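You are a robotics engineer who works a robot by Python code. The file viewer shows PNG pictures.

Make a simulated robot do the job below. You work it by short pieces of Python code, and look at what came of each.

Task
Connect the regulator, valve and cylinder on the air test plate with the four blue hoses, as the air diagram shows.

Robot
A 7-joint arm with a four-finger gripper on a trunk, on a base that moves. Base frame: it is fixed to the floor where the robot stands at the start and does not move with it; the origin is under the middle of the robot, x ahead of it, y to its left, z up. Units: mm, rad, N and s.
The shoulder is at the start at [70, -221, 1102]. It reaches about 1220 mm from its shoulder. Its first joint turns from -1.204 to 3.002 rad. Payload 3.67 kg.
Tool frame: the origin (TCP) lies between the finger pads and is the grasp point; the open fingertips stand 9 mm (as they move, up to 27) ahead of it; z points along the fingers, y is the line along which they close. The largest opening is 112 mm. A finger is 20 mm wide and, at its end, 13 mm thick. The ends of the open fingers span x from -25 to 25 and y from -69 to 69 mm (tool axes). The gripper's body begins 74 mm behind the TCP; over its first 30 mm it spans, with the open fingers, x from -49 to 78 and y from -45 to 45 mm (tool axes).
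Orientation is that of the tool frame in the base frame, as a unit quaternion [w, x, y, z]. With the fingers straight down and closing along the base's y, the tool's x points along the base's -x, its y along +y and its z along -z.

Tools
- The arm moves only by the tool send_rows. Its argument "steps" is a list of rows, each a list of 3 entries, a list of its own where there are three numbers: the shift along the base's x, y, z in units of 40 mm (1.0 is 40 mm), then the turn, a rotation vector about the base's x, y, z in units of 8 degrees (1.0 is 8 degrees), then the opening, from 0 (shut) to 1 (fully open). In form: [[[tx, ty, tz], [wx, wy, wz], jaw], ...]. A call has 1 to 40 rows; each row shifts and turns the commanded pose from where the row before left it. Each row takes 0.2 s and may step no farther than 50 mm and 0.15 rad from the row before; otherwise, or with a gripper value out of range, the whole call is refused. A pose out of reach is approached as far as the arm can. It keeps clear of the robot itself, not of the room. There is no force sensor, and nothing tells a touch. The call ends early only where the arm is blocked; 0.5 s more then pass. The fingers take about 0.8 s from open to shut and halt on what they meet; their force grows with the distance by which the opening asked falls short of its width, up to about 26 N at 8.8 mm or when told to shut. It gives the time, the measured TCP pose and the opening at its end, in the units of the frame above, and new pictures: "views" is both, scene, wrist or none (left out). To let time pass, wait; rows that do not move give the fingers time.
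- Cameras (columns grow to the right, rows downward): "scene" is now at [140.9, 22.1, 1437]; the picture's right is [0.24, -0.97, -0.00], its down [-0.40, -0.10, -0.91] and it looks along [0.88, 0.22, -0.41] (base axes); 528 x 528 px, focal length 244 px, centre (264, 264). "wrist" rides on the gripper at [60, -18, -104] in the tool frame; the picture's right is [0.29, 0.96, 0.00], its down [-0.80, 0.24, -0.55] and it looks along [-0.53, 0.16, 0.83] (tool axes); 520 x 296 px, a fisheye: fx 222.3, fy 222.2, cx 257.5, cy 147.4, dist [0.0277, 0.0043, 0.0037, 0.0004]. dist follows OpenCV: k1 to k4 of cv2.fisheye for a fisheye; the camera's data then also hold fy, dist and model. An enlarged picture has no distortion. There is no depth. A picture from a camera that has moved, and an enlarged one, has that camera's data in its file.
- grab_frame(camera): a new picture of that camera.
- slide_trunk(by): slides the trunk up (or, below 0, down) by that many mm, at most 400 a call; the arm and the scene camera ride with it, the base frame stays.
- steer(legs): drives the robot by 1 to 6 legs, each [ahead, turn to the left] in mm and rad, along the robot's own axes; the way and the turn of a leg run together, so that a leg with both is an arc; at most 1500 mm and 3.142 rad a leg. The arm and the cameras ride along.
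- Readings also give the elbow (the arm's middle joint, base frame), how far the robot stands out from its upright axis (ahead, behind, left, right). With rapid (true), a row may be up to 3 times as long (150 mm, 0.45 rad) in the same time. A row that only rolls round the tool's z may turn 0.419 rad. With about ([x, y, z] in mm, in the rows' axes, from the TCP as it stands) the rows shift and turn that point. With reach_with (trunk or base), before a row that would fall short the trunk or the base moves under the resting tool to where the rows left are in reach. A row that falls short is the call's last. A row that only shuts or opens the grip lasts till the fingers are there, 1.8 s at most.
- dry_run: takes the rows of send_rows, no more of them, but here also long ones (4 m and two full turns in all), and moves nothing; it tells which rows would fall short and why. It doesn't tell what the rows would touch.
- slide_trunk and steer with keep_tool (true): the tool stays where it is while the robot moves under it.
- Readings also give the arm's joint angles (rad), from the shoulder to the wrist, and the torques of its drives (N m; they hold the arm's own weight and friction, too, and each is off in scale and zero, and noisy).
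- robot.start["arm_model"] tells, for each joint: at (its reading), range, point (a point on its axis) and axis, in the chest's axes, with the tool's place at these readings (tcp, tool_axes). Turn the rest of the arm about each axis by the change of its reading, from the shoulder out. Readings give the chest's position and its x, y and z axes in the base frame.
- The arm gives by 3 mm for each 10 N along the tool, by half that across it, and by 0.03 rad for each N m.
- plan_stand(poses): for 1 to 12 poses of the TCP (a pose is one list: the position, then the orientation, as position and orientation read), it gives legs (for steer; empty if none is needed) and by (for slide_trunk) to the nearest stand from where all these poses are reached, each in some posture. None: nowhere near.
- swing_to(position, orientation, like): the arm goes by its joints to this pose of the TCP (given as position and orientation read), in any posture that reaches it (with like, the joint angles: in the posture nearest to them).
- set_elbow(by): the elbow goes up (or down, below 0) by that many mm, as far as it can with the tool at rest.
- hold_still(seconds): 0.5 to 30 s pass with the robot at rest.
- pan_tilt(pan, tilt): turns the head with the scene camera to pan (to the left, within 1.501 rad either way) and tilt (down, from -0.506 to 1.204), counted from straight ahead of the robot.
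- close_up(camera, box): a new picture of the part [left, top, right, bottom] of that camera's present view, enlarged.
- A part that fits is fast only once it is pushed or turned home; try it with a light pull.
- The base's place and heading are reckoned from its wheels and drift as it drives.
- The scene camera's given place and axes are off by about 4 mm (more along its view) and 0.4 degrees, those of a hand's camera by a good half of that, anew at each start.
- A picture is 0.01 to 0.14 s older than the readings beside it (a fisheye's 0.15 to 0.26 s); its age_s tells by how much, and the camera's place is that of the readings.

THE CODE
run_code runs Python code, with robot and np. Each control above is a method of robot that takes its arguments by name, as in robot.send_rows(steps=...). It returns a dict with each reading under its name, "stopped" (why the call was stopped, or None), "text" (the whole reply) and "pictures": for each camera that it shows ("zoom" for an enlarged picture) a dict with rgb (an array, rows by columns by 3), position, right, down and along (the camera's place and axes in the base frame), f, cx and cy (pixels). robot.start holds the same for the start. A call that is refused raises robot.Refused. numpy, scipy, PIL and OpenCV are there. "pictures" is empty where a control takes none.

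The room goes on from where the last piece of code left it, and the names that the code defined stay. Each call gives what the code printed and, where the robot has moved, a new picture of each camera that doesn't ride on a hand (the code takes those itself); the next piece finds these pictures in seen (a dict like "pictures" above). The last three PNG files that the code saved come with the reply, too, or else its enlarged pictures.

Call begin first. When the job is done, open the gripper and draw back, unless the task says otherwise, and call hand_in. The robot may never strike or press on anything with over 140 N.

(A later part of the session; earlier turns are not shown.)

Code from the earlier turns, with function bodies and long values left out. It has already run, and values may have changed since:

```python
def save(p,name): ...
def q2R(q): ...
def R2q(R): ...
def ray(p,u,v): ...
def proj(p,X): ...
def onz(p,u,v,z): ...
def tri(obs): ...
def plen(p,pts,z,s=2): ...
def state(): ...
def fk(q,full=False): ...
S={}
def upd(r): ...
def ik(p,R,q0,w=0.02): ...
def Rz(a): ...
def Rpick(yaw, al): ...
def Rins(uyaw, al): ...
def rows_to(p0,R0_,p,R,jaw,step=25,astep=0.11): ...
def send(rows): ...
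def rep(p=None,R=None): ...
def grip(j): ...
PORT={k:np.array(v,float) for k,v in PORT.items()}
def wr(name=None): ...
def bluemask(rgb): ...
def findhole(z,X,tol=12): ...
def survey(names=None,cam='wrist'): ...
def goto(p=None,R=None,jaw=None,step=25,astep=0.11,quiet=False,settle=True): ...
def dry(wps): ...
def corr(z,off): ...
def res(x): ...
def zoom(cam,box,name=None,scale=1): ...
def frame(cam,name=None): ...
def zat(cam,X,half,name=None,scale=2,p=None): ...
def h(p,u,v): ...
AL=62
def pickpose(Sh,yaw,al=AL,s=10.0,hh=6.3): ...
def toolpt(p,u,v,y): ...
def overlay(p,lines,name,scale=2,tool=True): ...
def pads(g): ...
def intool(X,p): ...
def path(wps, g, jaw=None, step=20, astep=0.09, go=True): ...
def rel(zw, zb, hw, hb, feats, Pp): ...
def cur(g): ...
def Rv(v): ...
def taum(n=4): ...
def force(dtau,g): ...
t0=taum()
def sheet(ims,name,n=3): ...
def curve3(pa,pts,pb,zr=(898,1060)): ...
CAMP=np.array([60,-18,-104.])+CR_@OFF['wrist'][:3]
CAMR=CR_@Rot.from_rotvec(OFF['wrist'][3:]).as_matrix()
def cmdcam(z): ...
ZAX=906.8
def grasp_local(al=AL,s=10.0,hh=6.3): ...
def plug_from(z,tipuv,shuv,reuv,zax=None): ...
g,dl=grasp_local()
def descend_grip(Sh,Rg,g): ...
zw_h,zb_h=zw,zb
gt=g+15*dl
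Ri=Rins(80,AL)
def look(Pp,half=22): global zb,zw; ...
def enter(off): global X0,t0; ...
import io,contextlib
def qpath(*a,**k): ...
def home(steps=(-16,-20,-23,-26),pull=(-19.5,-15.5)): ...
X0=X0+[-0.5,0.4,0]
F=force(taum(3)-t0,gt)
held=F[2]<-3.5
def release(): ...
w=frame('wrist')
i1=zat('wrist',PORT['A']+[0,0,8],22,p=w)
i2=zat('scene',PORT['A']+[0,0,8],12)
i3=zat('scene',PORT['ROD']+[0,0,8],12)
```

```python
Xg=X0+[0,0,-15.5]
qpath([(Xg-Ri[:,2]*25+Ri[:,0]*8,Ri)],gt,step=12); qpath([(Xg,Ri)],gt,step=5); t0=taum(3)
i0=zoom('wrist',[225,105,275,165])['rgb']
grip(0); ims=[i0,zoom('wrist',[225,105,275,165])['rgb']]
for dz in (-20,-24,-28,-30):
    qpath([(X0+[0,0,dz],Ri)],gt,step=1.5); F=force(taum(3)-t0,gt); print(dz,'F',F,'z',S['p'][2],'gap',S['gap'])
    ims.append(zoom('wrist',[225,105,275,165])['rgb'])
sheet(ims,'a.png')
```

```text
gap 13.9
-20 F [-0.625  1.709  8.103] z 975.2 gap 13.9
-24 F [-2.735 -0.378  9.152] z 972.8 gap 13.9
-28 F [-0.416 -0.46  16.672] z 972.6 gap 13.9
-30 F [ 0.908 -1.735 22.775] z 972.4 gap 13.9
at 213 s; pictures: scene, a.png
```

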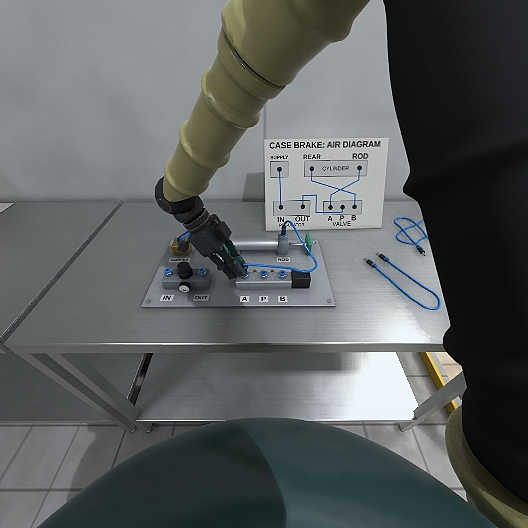

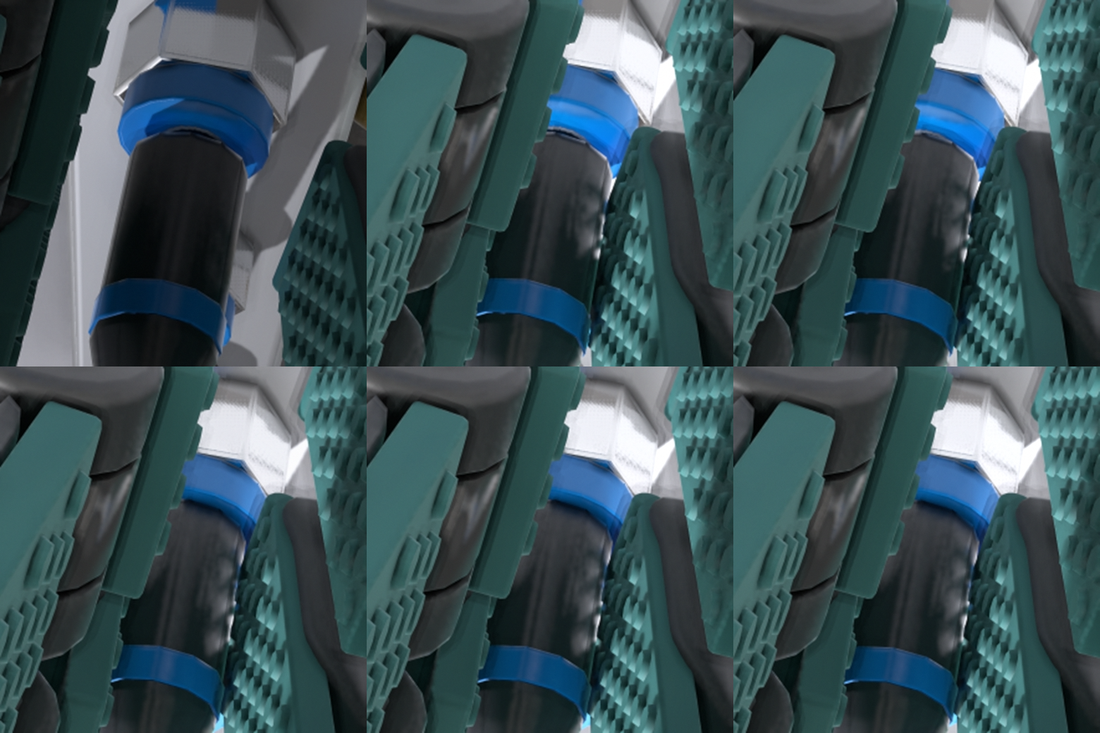

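```python
ims=[]
for dz in (-19,-17,-15,-13,-24,-29):
    qpath([(X0+[0,0,dz],Ri)],gt,step=1.5); F=force(taum(3)-t0,gt); print(dz,'F',F,'z',S['p'][2],'gap',S['gap'])
    ims.append(zoom('wrist',[225,105,275,165])['rgb'])
sheet(ims,'a.png')
```

```text
-19 F [-3.209  1.142 -0.685] z 973.0 gap 13.9
-17 F [-3.197  1.465 -2.328] z 973.1 gap 13.9
-15 F [-4.11  2.95 -6.53] z 974.5 gap 13.9
-13 F [-4.546  2.343 -7.624] z 975.4 gap 13.9
-24 F [-1.055 -0.768  9.462] z 971.9 gap 13.9
-29 F [-0.47  -1.973 19.32 ] z 971.6 gap 13.9
at 227 s; pictures: scene, a.png
```

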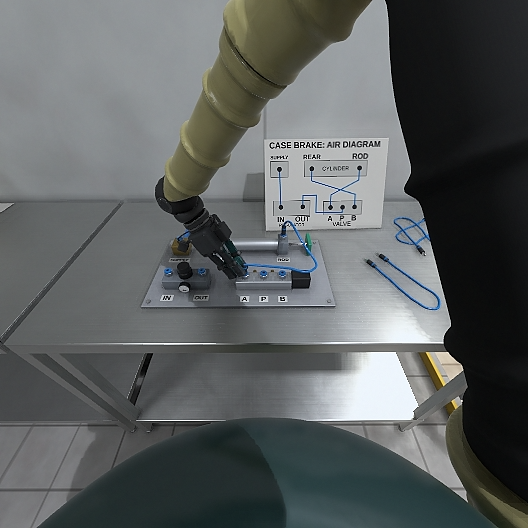

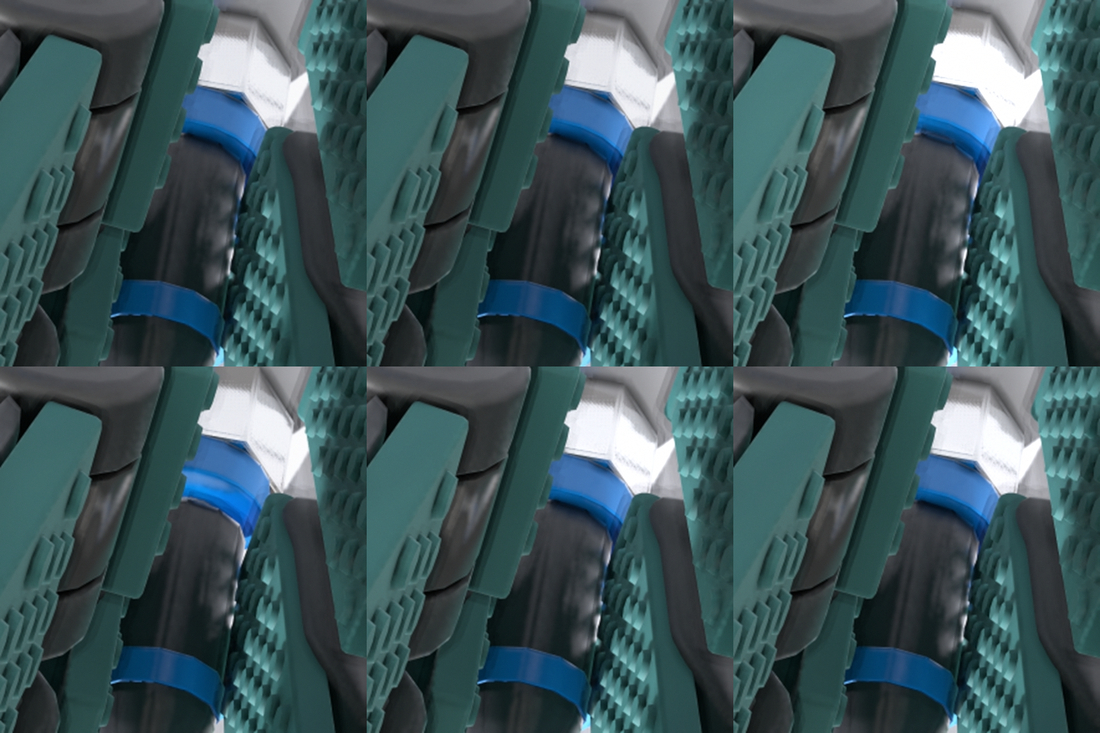

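```python
qpath([(X0+[0,0,-21],Ri)],gt,step=1.5); release()
goto([880,400,1130],Rpick(100,10),jaw=0.9)
w=frame('wrist','c.png')
ww=zat('wrist',[870,390,970],75,'b.png',p=w); zc=zoom('scene',[200,190,340,330],'a.png',2)
_=curve3(zc,[(400,563),(480,571),(560,578),(620,584),(700,598),(790,617),(850,608),(880,570),(850,500),(790,415),(730,310)],ww,zr=(930,1100))
```

```text
gap 27.0
p [ 877.2  526.5 1078.9] gap 27.0 q [ 2.581 -0.164  0.763  1.689 -0.548 -1.414  2.765] trunk 1101.8 err [ 3.036 -2.498  1.646] [-0.431  0.182 -0.157]
p [ 881.   398.  1128.2] gap 101.1 q [ 2.583  0.463  0.841  1.965 -0.637 -1.08   2.349] trunk 1100.8 err [ 1.  -2.  -1.8] [-0.209 -0.235 -0.085]
(400, 563) [[864.4, 449.1, 984.1]]
(480, 571) [[873.7, 422.0, 971.7], [859.8, 421.9, 984.7]]
(560, 578) [[855.1, 395.1, 985.9]]
(620, 584) [[874.2, 372.9, 965.0], [861.9, 374.1, 976.7], [852.5, 375.1, 985.6]]
(700, 598) [[850.3, 348.1, 981.2], [846.7, 348.7, 984.7]]
(790, 617) [[841.5, 319.0, 980.9]]
(850, 608) [[849.6, 297.5, 977.2]]
(880, 570) [[869.4, 284.1, 976.2]]
(850, 500) [[874.8, 297.3, 1003.4]]
(790, 415) [[868.7, 322.9, 1044.6]]
(730, 310) [[869.8, 345.5, 1084.3]]
at 235 s; pictures: scene, c.png, b.png, a.png
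```

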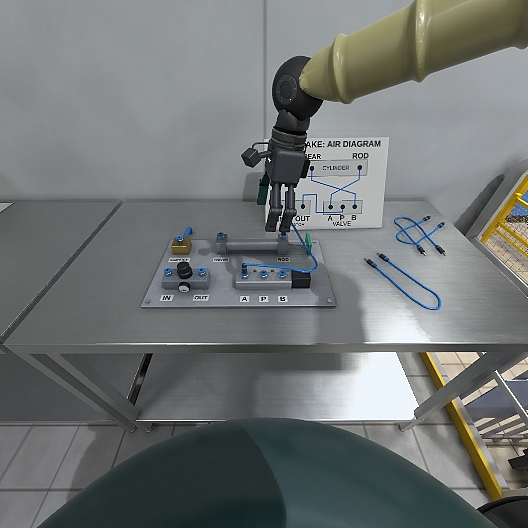

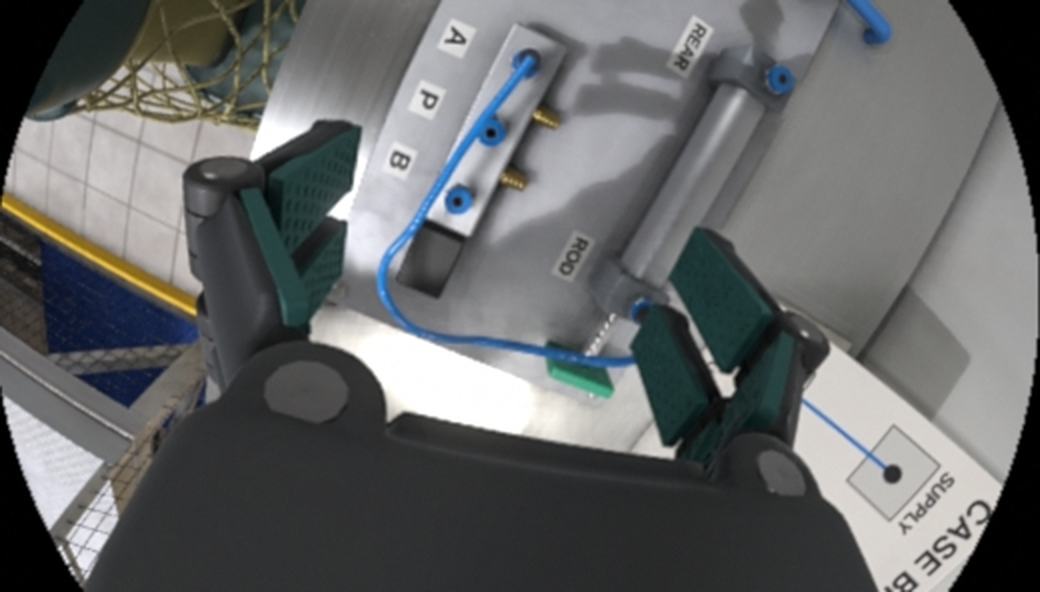

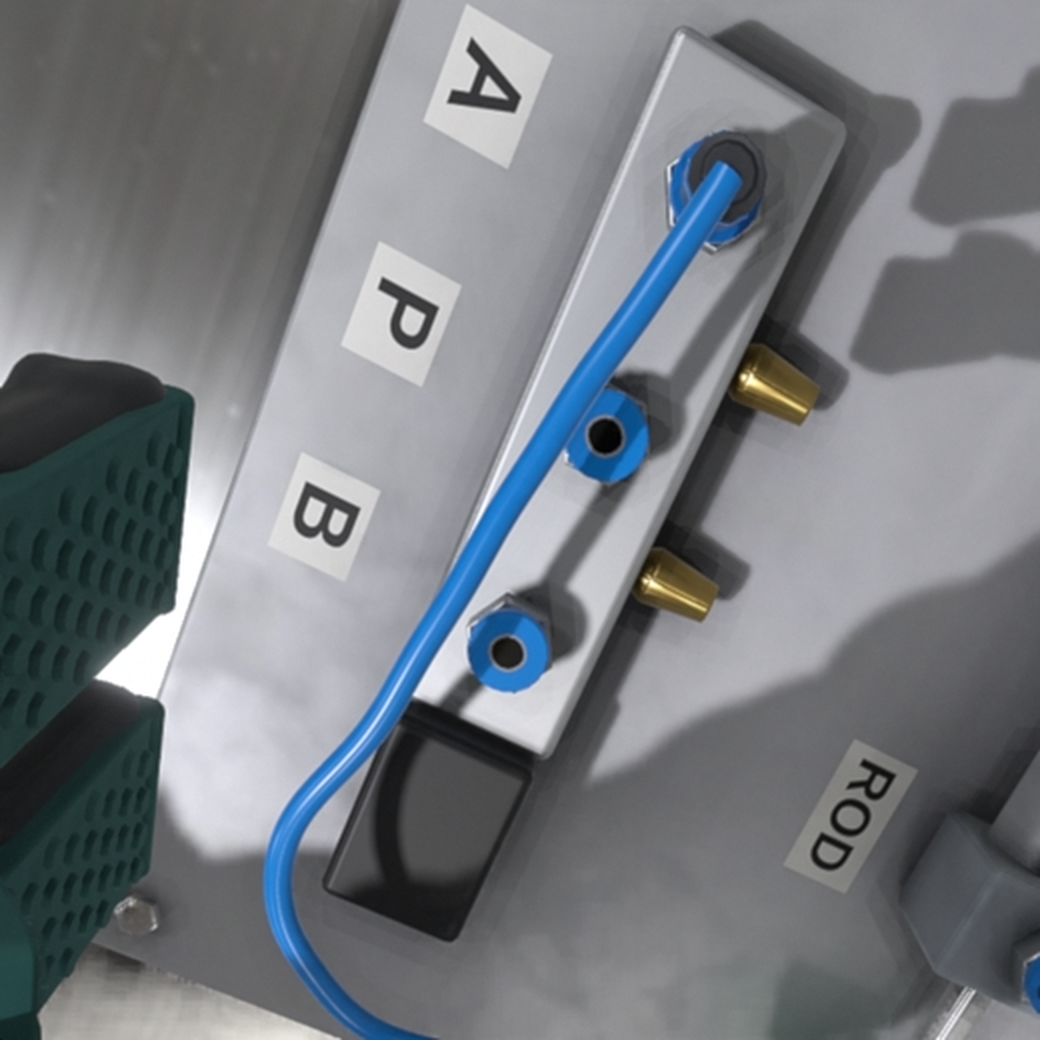

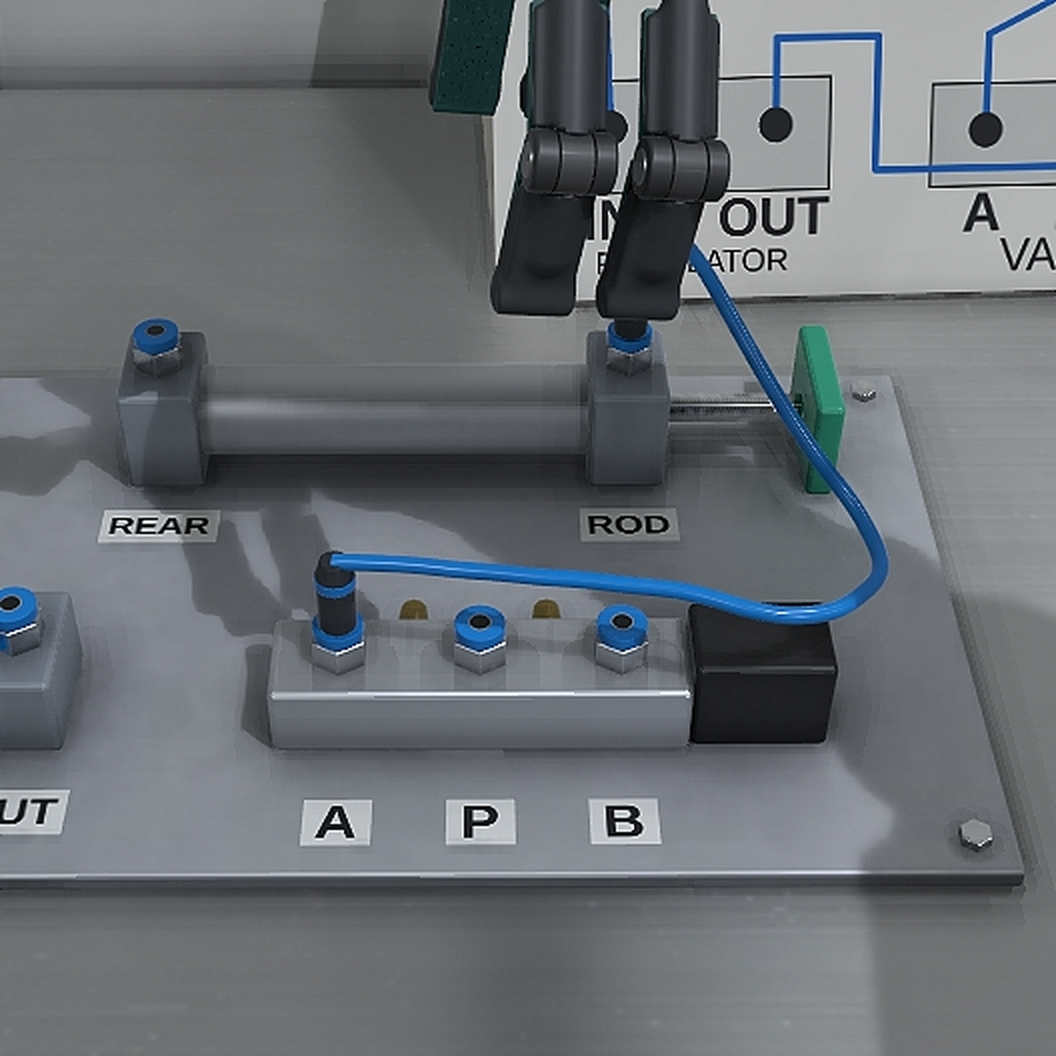

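```python
Ri=Rv([-1.4,0.5,0])@Rins(80,AL); pR=np.array([1018.8,385.3,989.6])
goto([1000,430,1100],Ri,jaw=0.25); goto(pR-Ri[:,2]*30+Ri[:,0]*10,Ri,step=12); goto(pR,Ri,step=5)
look(PORT['ROD'])
```

```text
p [1002.4  430.2 1098.5] gap 27.9 q [ 2.473 -0.065  0.635  1.506 -0.684 -1.508  2.573] trunk 1101.6 err [ 2.4  0.2 -1.5] [-0.4    0.276  0.058]
p [1023.1  406.7 1011.6] gap 27.9 q [ 2.377 -0.073  0.567  1.527 -0.731 -1.388  2.592] trunk 1101.9 err [ 0.133 -1.691  0.8  ] [-0.377  0.295  0.143]
p [1019.5  387.   989.1] gap 27.9 q [ 2.365 -0.049  0.553  1.571 -0.763 -1.346  2.611] trunk 1103.0 err [ 0.7  1.7 -0.5] [-0.296  0.325 -0.035]
at 241 s; pictures: scene, b.png, c.png
```

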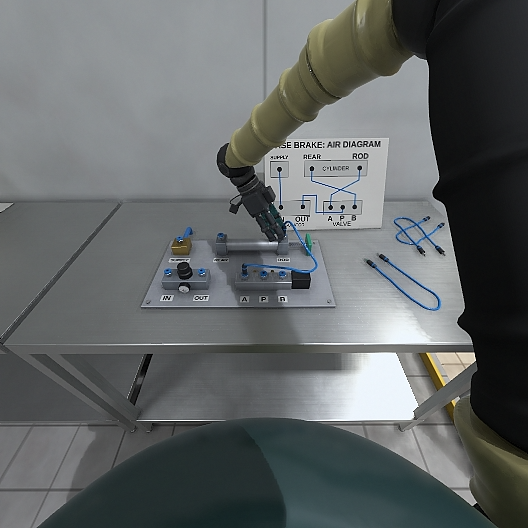

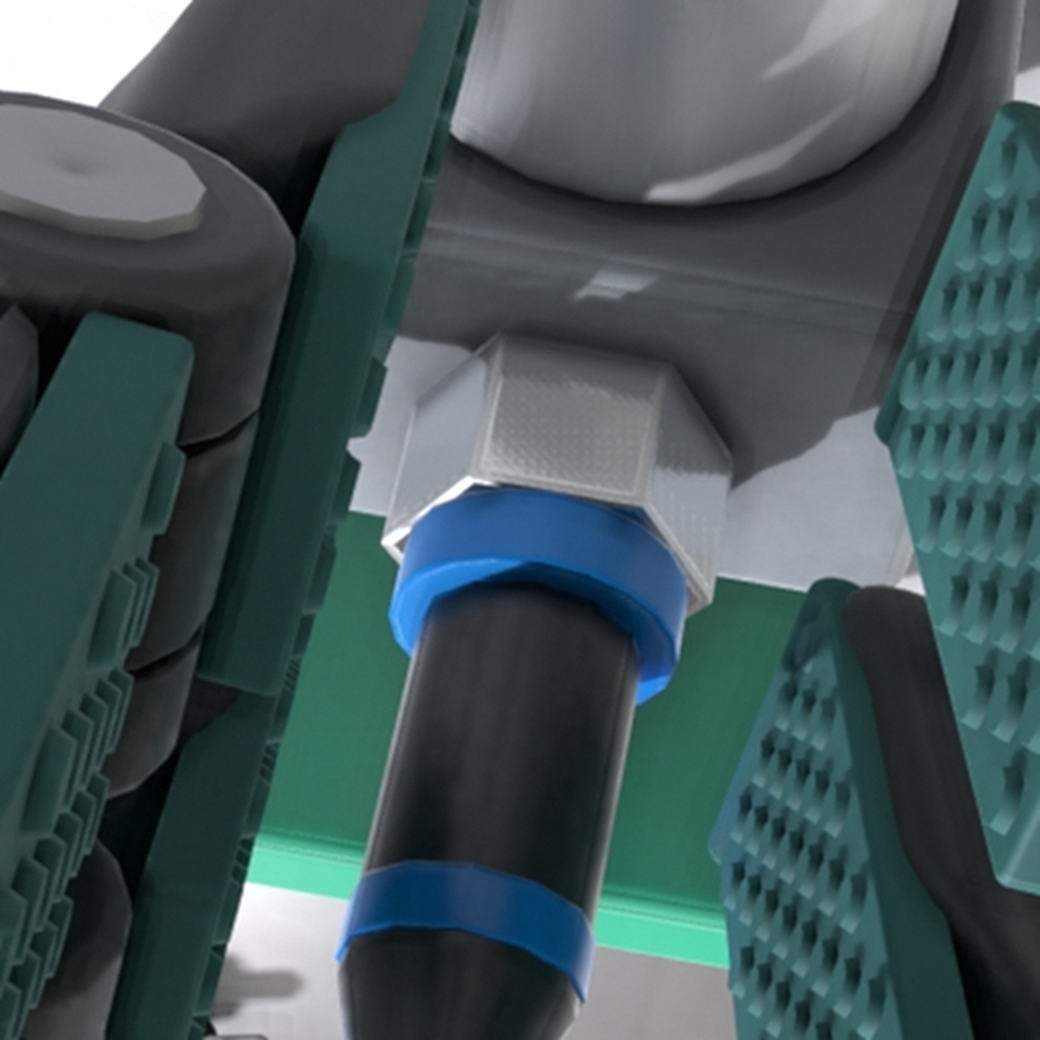

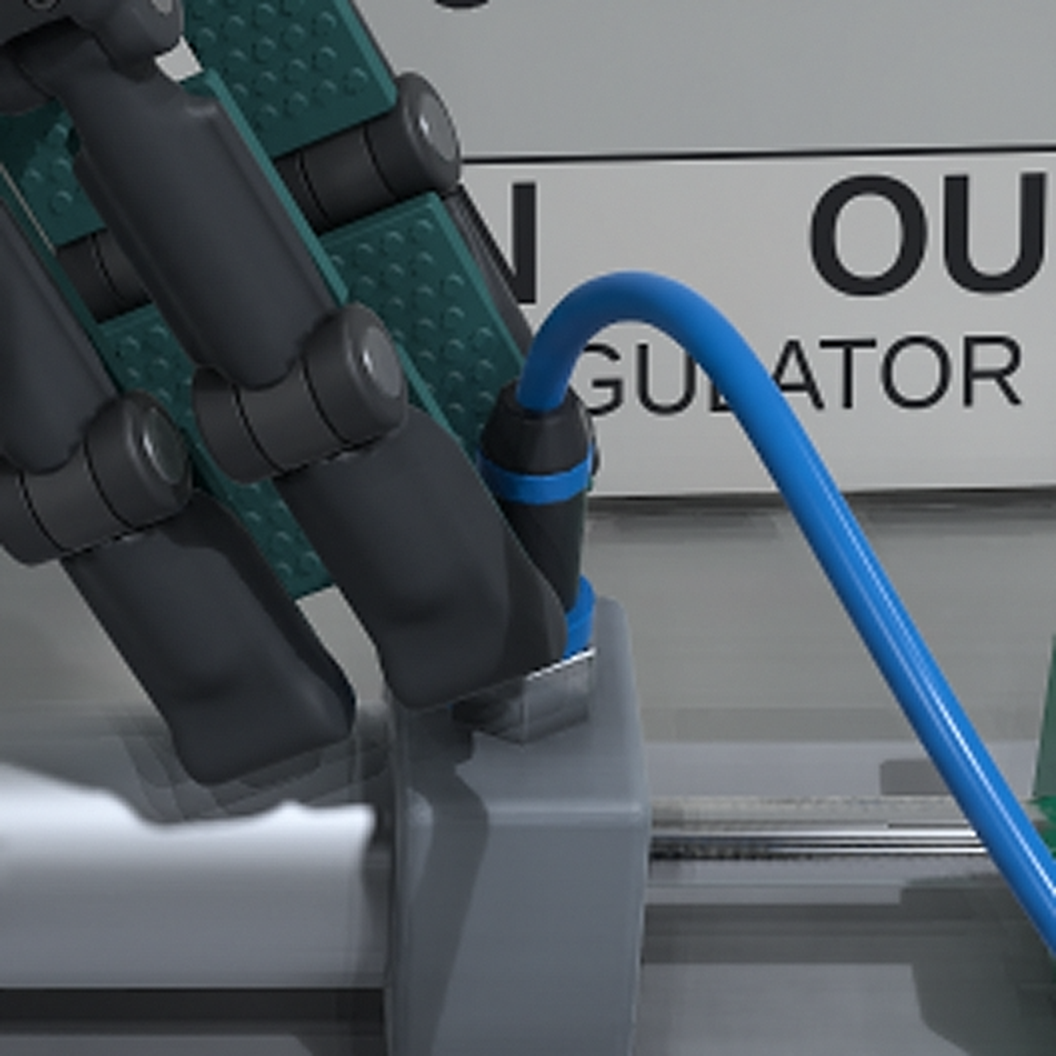

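```python
p1=pR-Ri[:,1]*0.8+[0,-0.5,1.0]
goto(p1,Ri,quiet=True); t0=taum(3); grip(0); ims=[zoom('wrist',[225,105,275,165])['rgb']]
for dz in (-4,-8,-1.5):
    goto(p1+[0,0,dz],Ri,step=1.5,quiet=True); print(dz,force(taum(3)-t0,gt),S['p']); ims.append(zoom('wrist',[225,105,275,165])['rgb'])
release(); sheet(ims,'a.png',2)
```

```text
gap 14.1
-4 [3.026 1.011 8.617] [1018.1  385.7  989. ]
-8 [ 1.269  2.79  15.522] [1019.9  386.4  990.1]
-1.5 [1.332 3.725 3.946] [1019.8  386.1  990.5]
gap 26.6
p [1023.6  417.1 1093.4] gap 26.6 q [ 2.445 -0.059  0.614  1.47  -0.702 -1.508  2.546] trunk 1101.9 err [-0.51  -1.308  0.346] [-0.414  0.12   0.099]
at 254 s; pictures: scene, a.png
```

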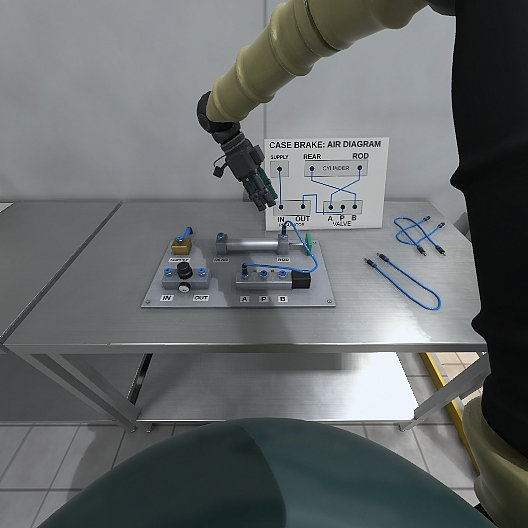

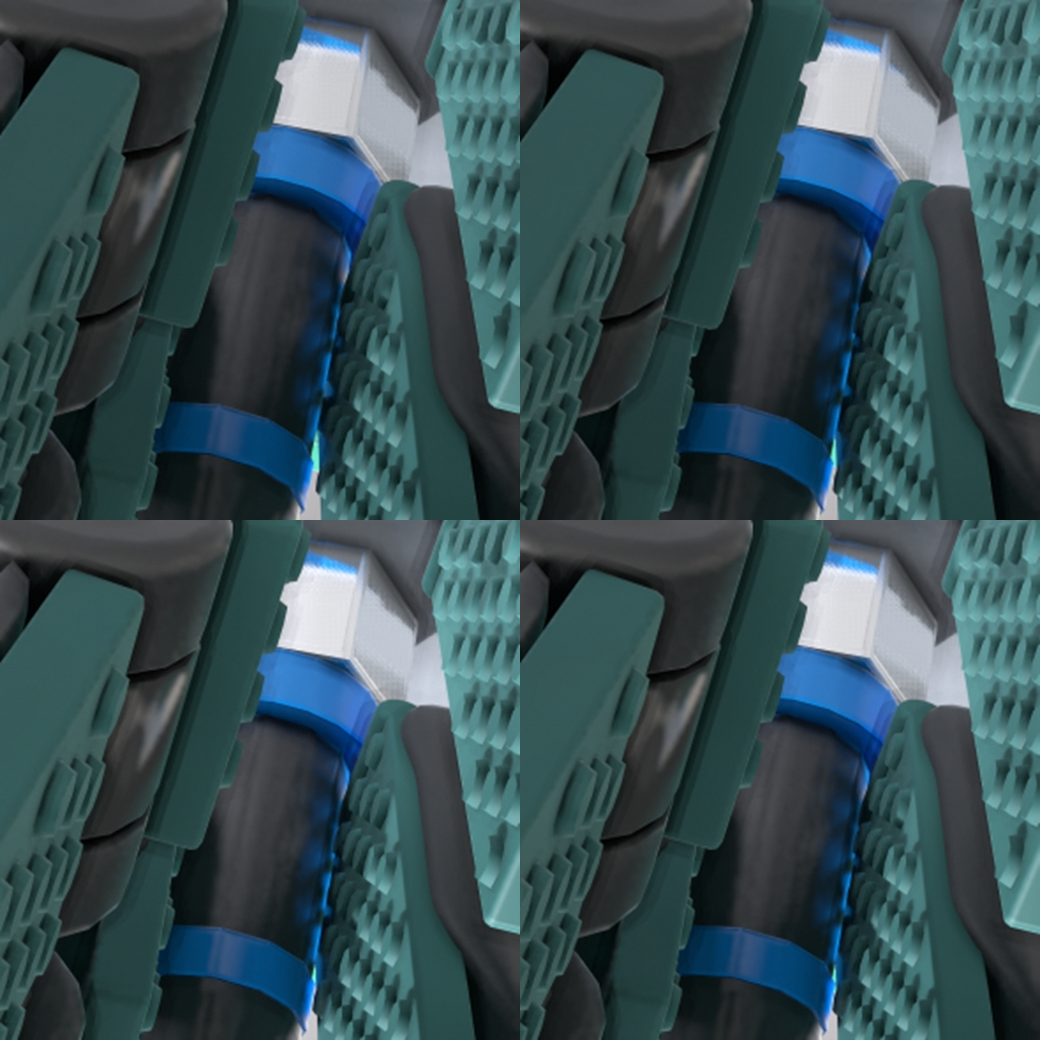

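```python
zc=zoom('scene',[350,235,410,295],'a.png',2)
Sh=np.array([966,98,ZAX]); Rg=Rpick(38,AL)
qpath([([960,250,1100],Rpick(60,10)),(Sh+[0,0,90],Rg),(Sh+[0,0,30],Rg)],g,jaw=0.28); rep(); print(S['r']['elbow'])
zw=cmdcam(zat('wrist',Sh,44,'b.png'))
```

```text
p [948.9  83.8 966.2] gap 30.8 q [ 2.84   1.145 -0.005  2.232 -0.223  0.024  1.953] trunk 1101.4
[447.2, -275.2, 1297.6]
at 260 s; pictures: scene, a.png, b.png
```

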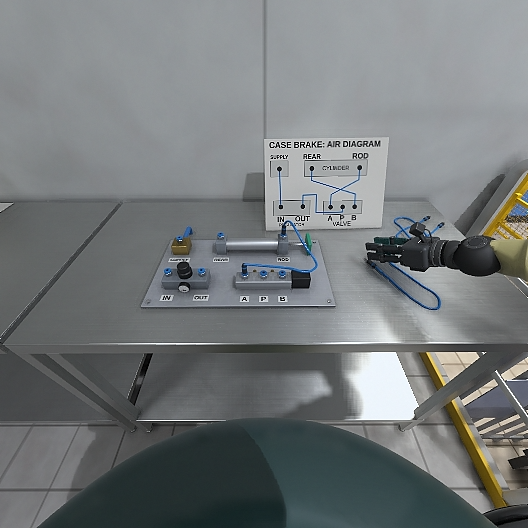

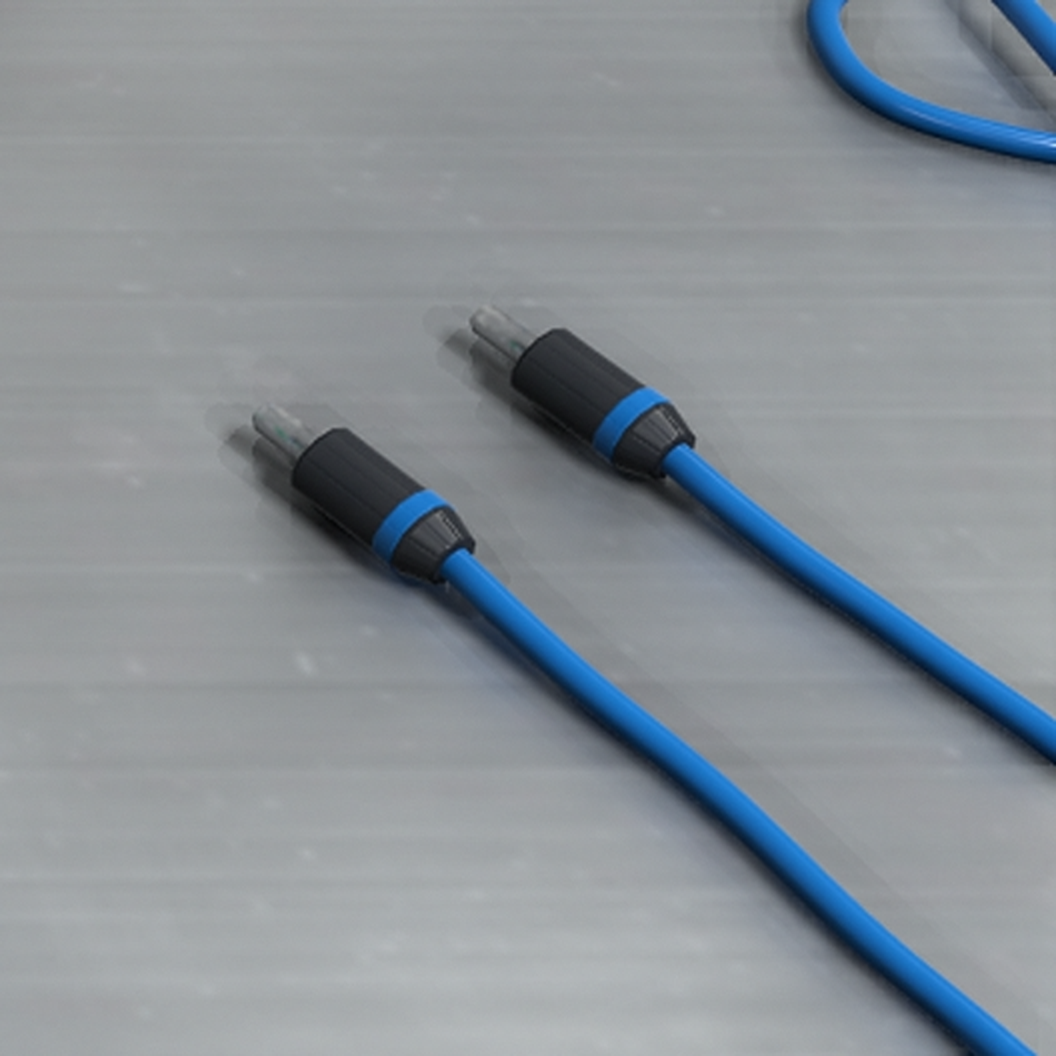

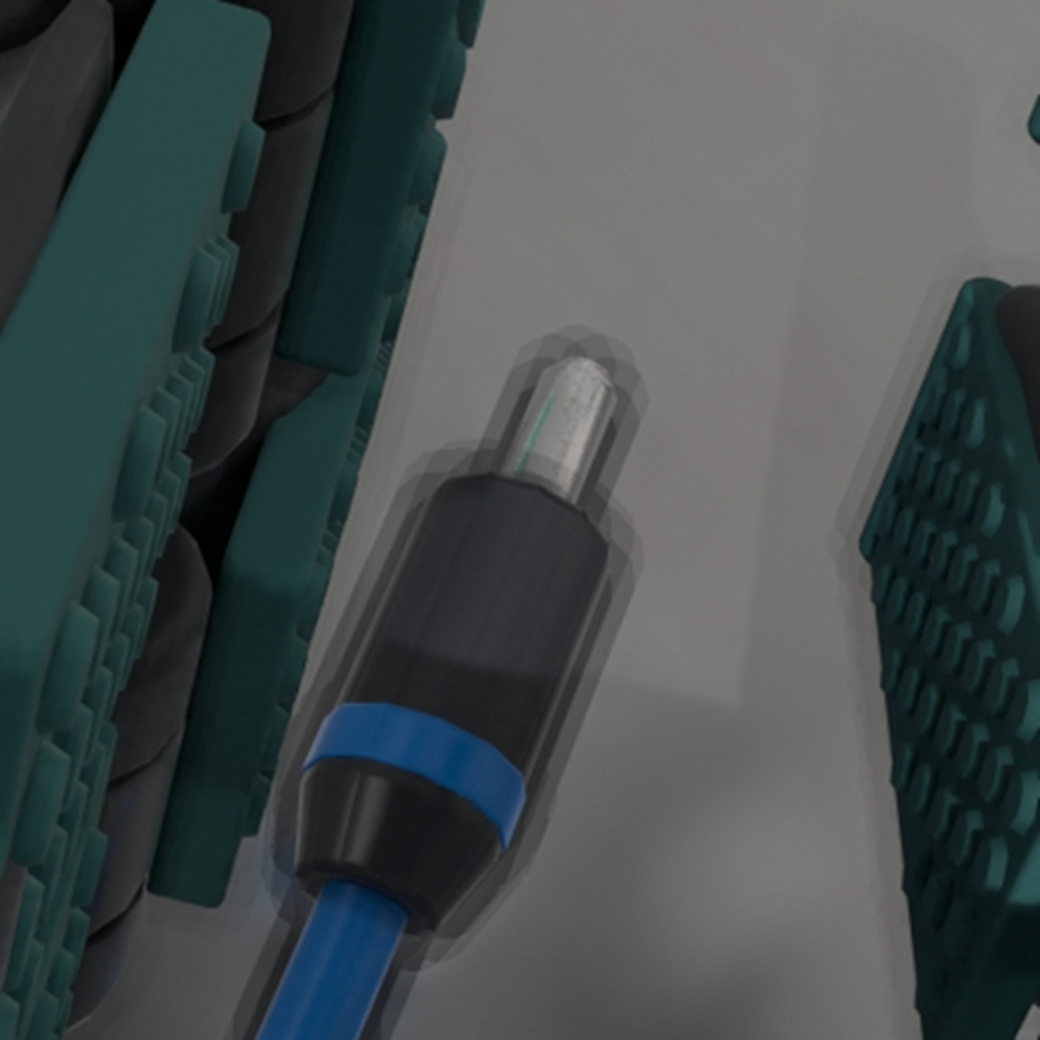

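```python
Sh,yaw=plug_from(zw,(588,364),(519,518),(365,897))
Rg=Rpick(yaw,AL)
def descend_grip(Sh,Rg,g):
    qpath([(Sh+[0,0,20],Rg),(Sh+[0,0,8],Rg)],g,step=6); t0=taum(2)
    for dz in (2,0,-1):
        qpath([(Sh+[0,0,dz],Rg)],g,step=2); F=force(taum(2)-t0,g); print(dz,'F',F,S['p']-S['pc'])
        if F[2]>2.5: break
    grip(0)
descend_grip(Sh,Rg,g)
qpath([(Sh+[0,0,15],Rg)],g,step=5); path([(Sh+[0,10,90],Rg)],g,step=12)
zw=zoom('wrist',[205,95,293,183],'b.png',2)
zc=zoom('scene',[310,190,460,340],'a.png',2)
```

```text
tip [974.727 105.637 906.8  ] sh [962.217  99.192 906.8  ] rear [935.974  84.625 906.8  ] yaw 28.466661813242524 len 14.07292625060257 30.01520948542212
2 F [ 2.122  1.834 -1.065] [ 1.12  -1.369  0.691]
0 F [0.433 0.511 0.154] [ 0.02  -1.369  0.991]
-1 F [ 3.197  2.199 -1.198] [ 0.72  -3.069  0.691]
gap 13.9
p [ 941.5  101.5 1023.2] gap 13.9 q [ 2.944  0.976 -0.035  2.323 -0.035  0.199  2.014] trunk 1101.9 err [-0.28   0.431 -1.909] [-0.188  0.349  0.254]
elbow [439.3, -235.2, 1377.9] tau [ 14.71 -30.62  17.4   -4.2   -0.21   0.42   0.16]
at 271 s; pictures: scene, b.png, a.png
```

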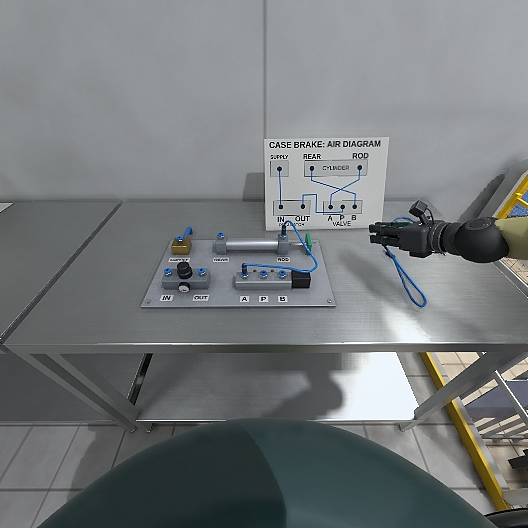

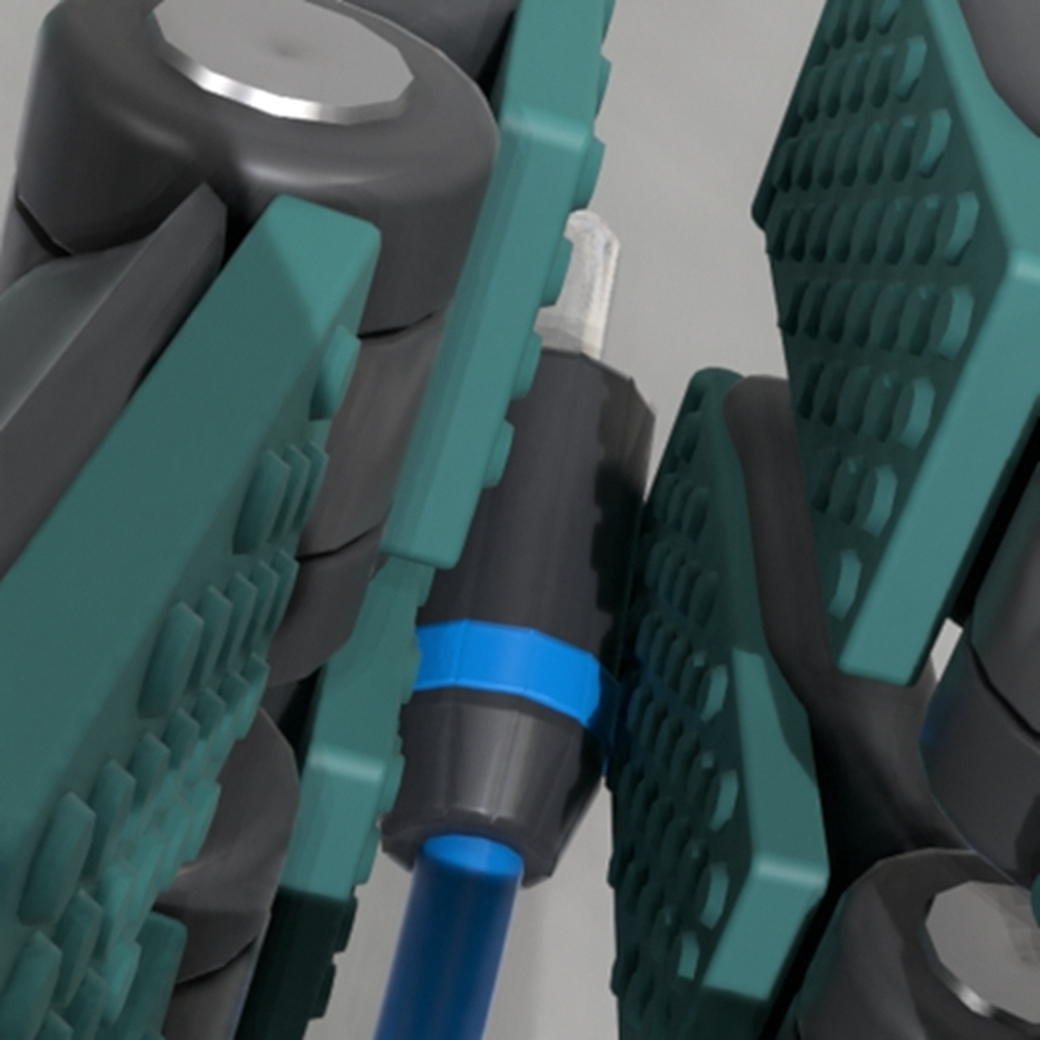

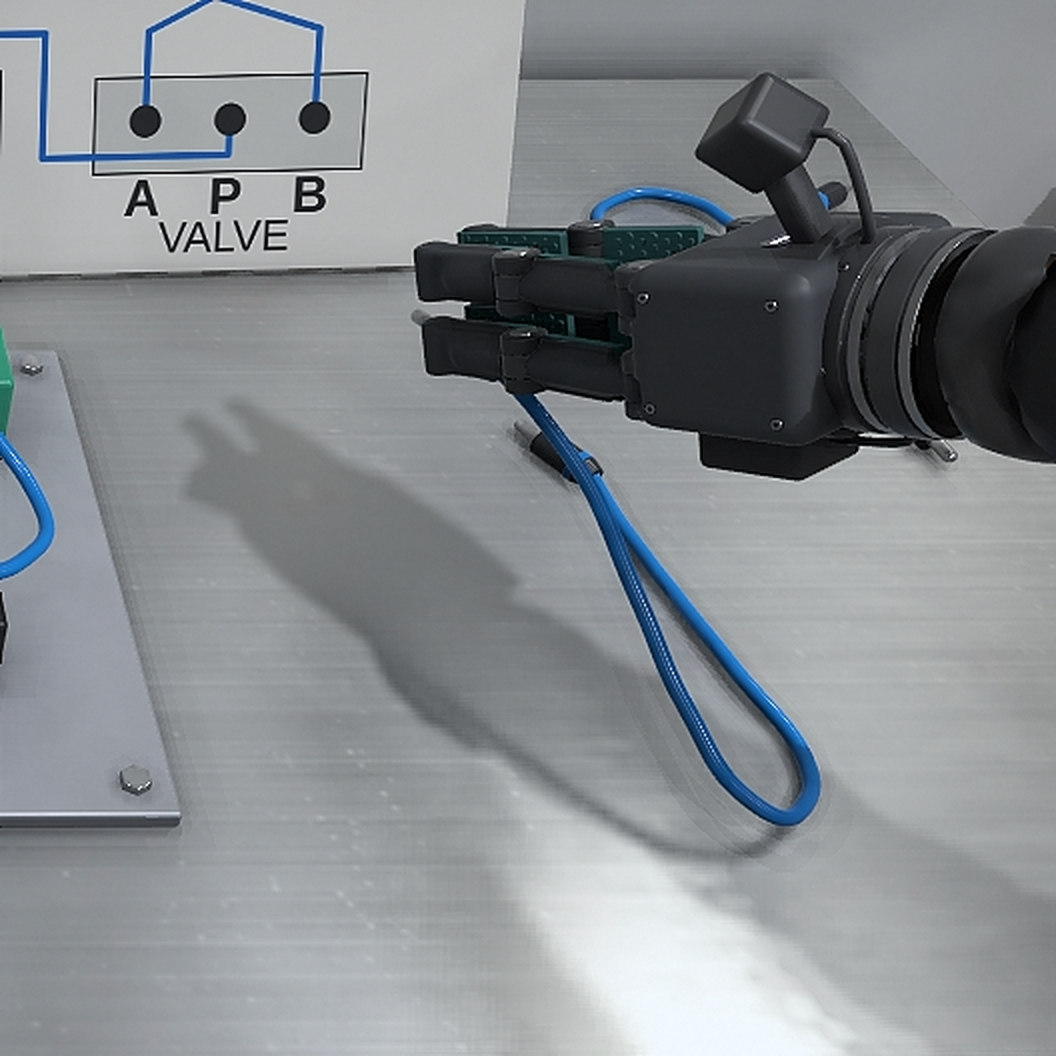

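```python
path([([900,150,1040],Rpick(40,20)),([830,220,1060],Rins(55,AL))],g)
zw=zoom('wrist',[205,95,293,183],'b.png',2); zb=zat('scene',cur(g),22,'c.png')
zc=zoom('scene',[240,150,460,370],'a.png',2)
```

```text
p [ 844.7  243.1 1079.7] gap 13.9 q [2.491 0.511 0.796 2.009 2.279 1.623 0.058] trunk 1103.8 err [ 0.593 -1.58  -2.138] [-0.187  0.226 -0.092]
elbow [645.9, -35.7, 1459.4] tau [27.16 -5.2  14.97 -6.37  0.27  0.69  0.22]
at 281 s; pictures: scene, b.png, c.png, a.png
```

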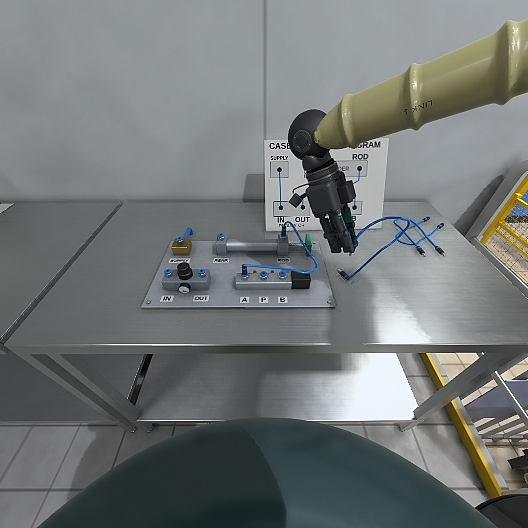

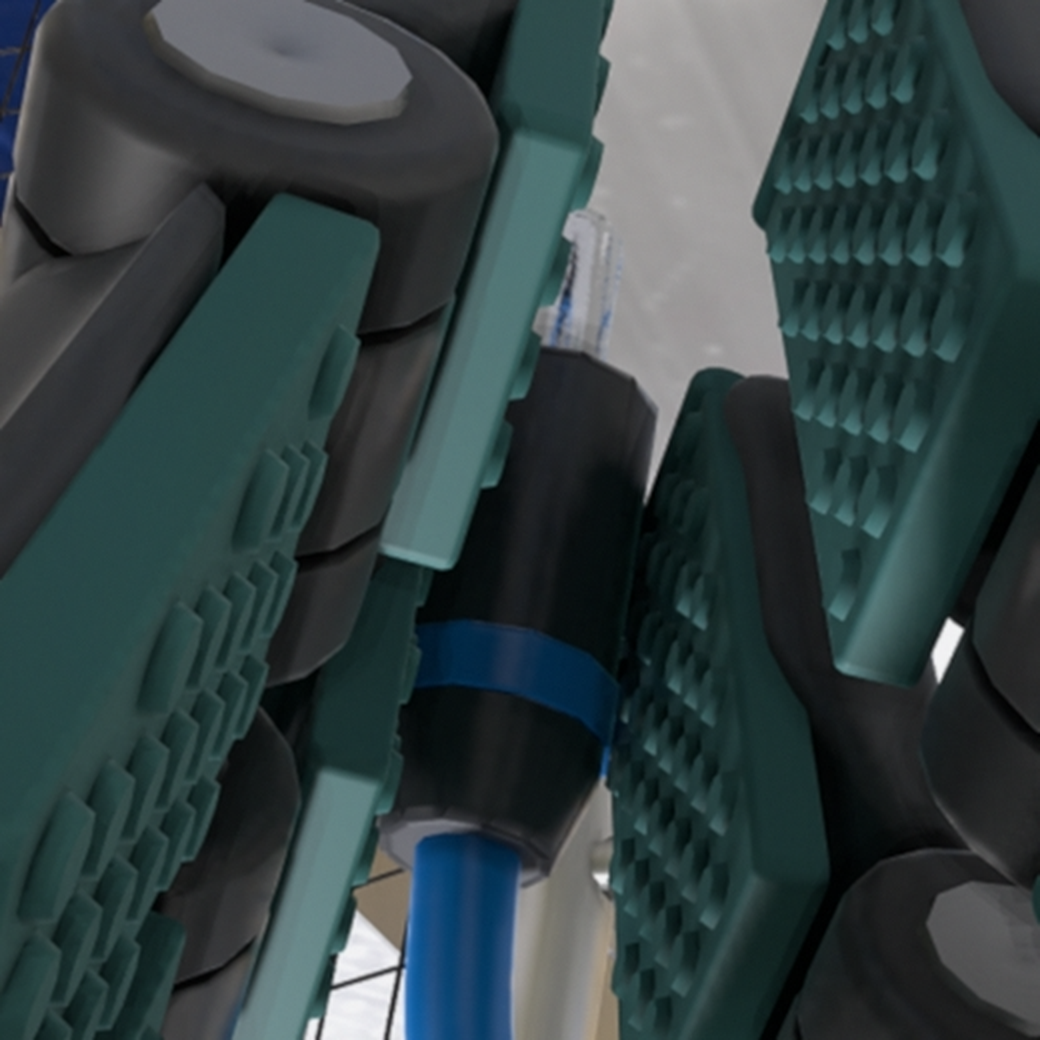

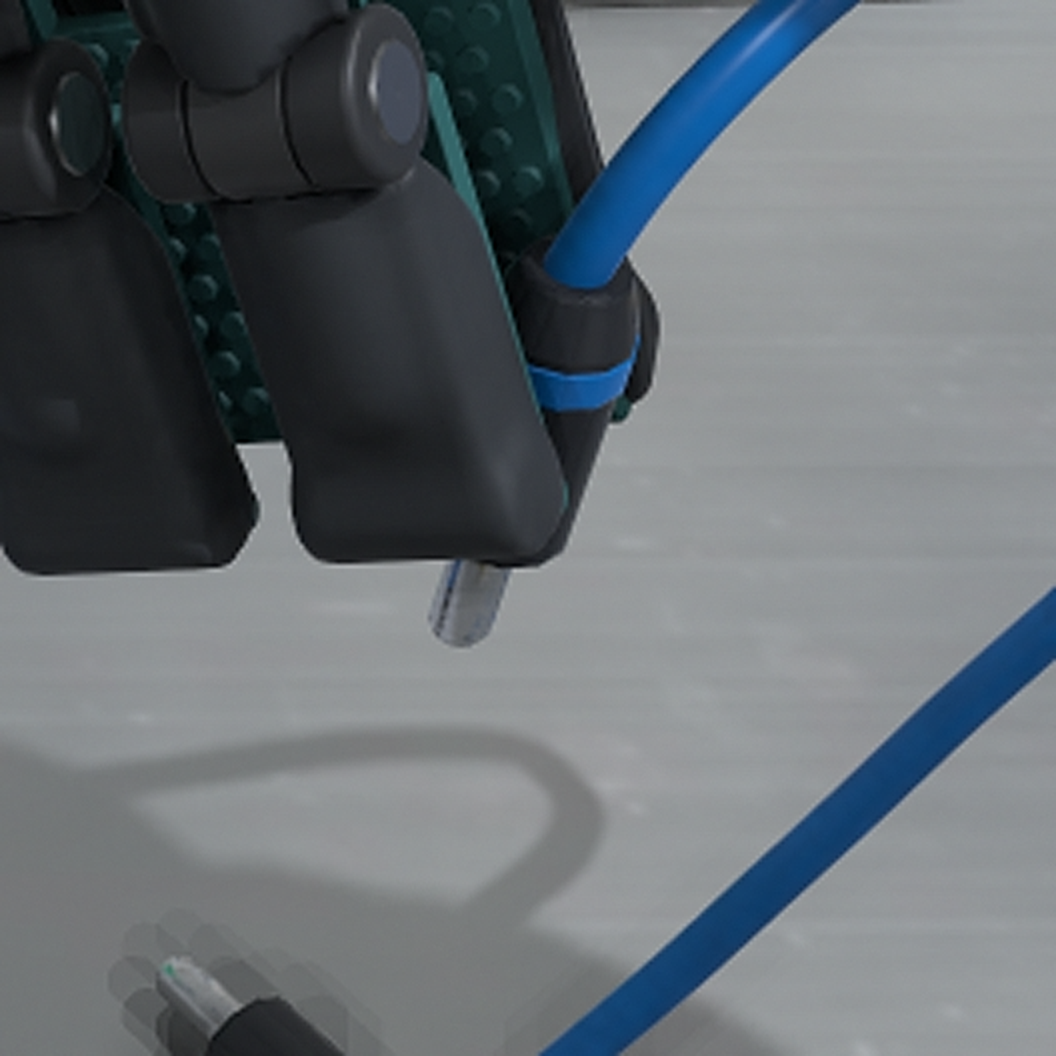

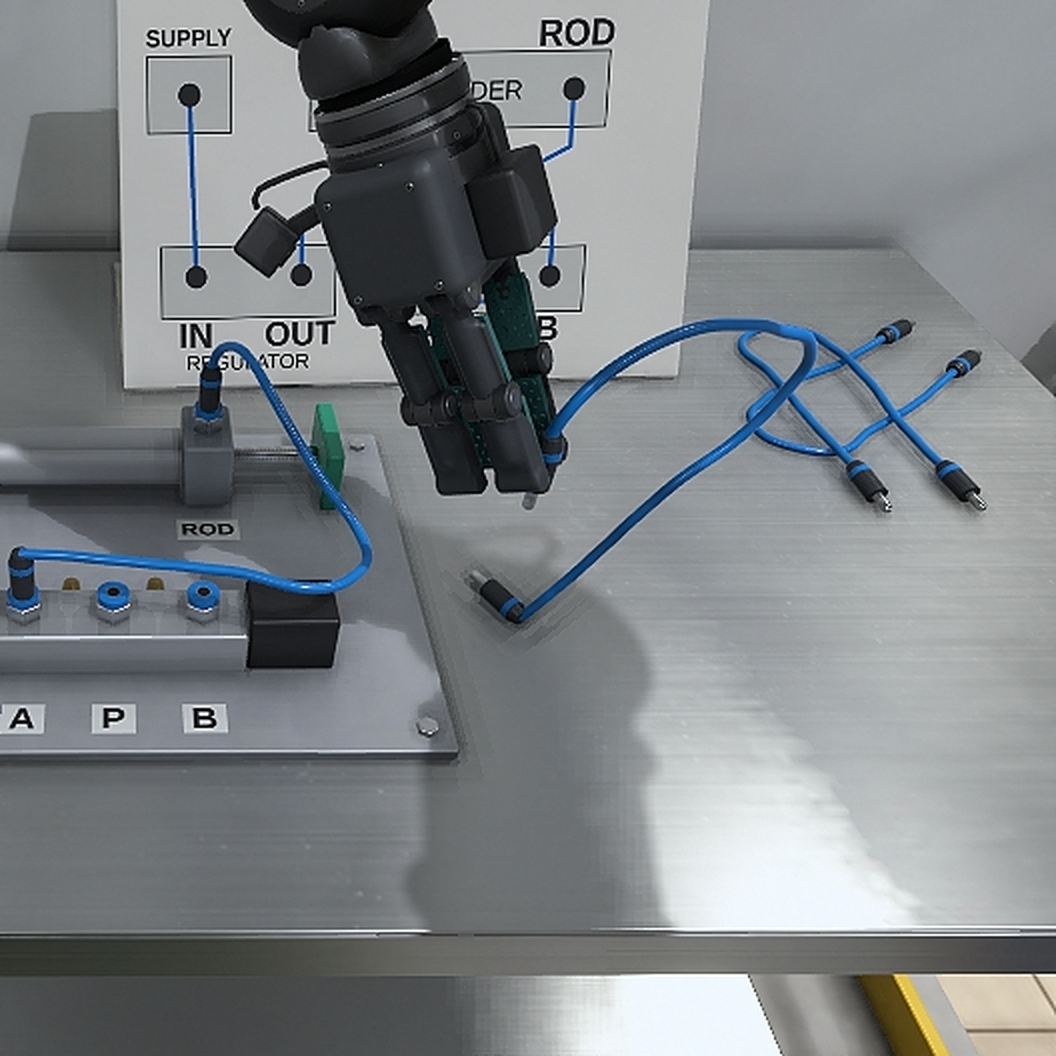

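```python
def inhand(zw,zb,tw,tb,rw,rb):
    T,e=tri([h(zw,*tw),h(zb,*tb)]); Rr,e2=tri([h(zw,*rw),h(zb,*rb)]); d=T-Rr
    # express in the tool frame by way of the wrist camera's fixed mount
    C=np.c_[zw['right'],zw['down'],zw['along']]; f=lambda X: CAMP+CAMR@(C.T@(X-zw['position']))
    dd=(f(T)-f(Rr))/np.linalg.norm(d)
    print('tip',f(T),e,'rear',f(Rr),e2,'len',np.linalg.norm(d),'dir',dd,'nominal',dl,'alpha',np.degrees(np.arctan2(dd[2],dd[0]))); return f(T),dd
inhand(zw_h,zb_h,(586,250),(485,618),(457,868),(428,222))
tA,dA=inhand(zw,zb,(585,235),(463,618),(466,848),(578,268))
wps=[([820,250,1060],Rins(110,AL)),([820,290,1050],Rins(180,AL))]
path(wps+[(PORT['B']+[-40,0,30],Rins(180,AL)),(PORT['B'],Rins(180,AL))],g,go=False)
```

```text
tip [-7.076  2.154 41.988] [1.2, 1.2] rear [-27.364   1.648   4.557] [0.93, 0.93] len 42.57907447538997 dir [0.476 0.012 0.879] nominal [0.469 0.    0.883] alpha 61.54148610803788
tip [-6.559  2.392 42.125] [0.57, 0.57] rear [-26.807   2.24    5.324] [0.52, 0.52] len 42.0038498969154 dir [0.482 0.004 0.876] nominal [0.469 0.    0.883] alpha 61.17989721617063
every row is in reach
at 281 s; pictures: scene
```

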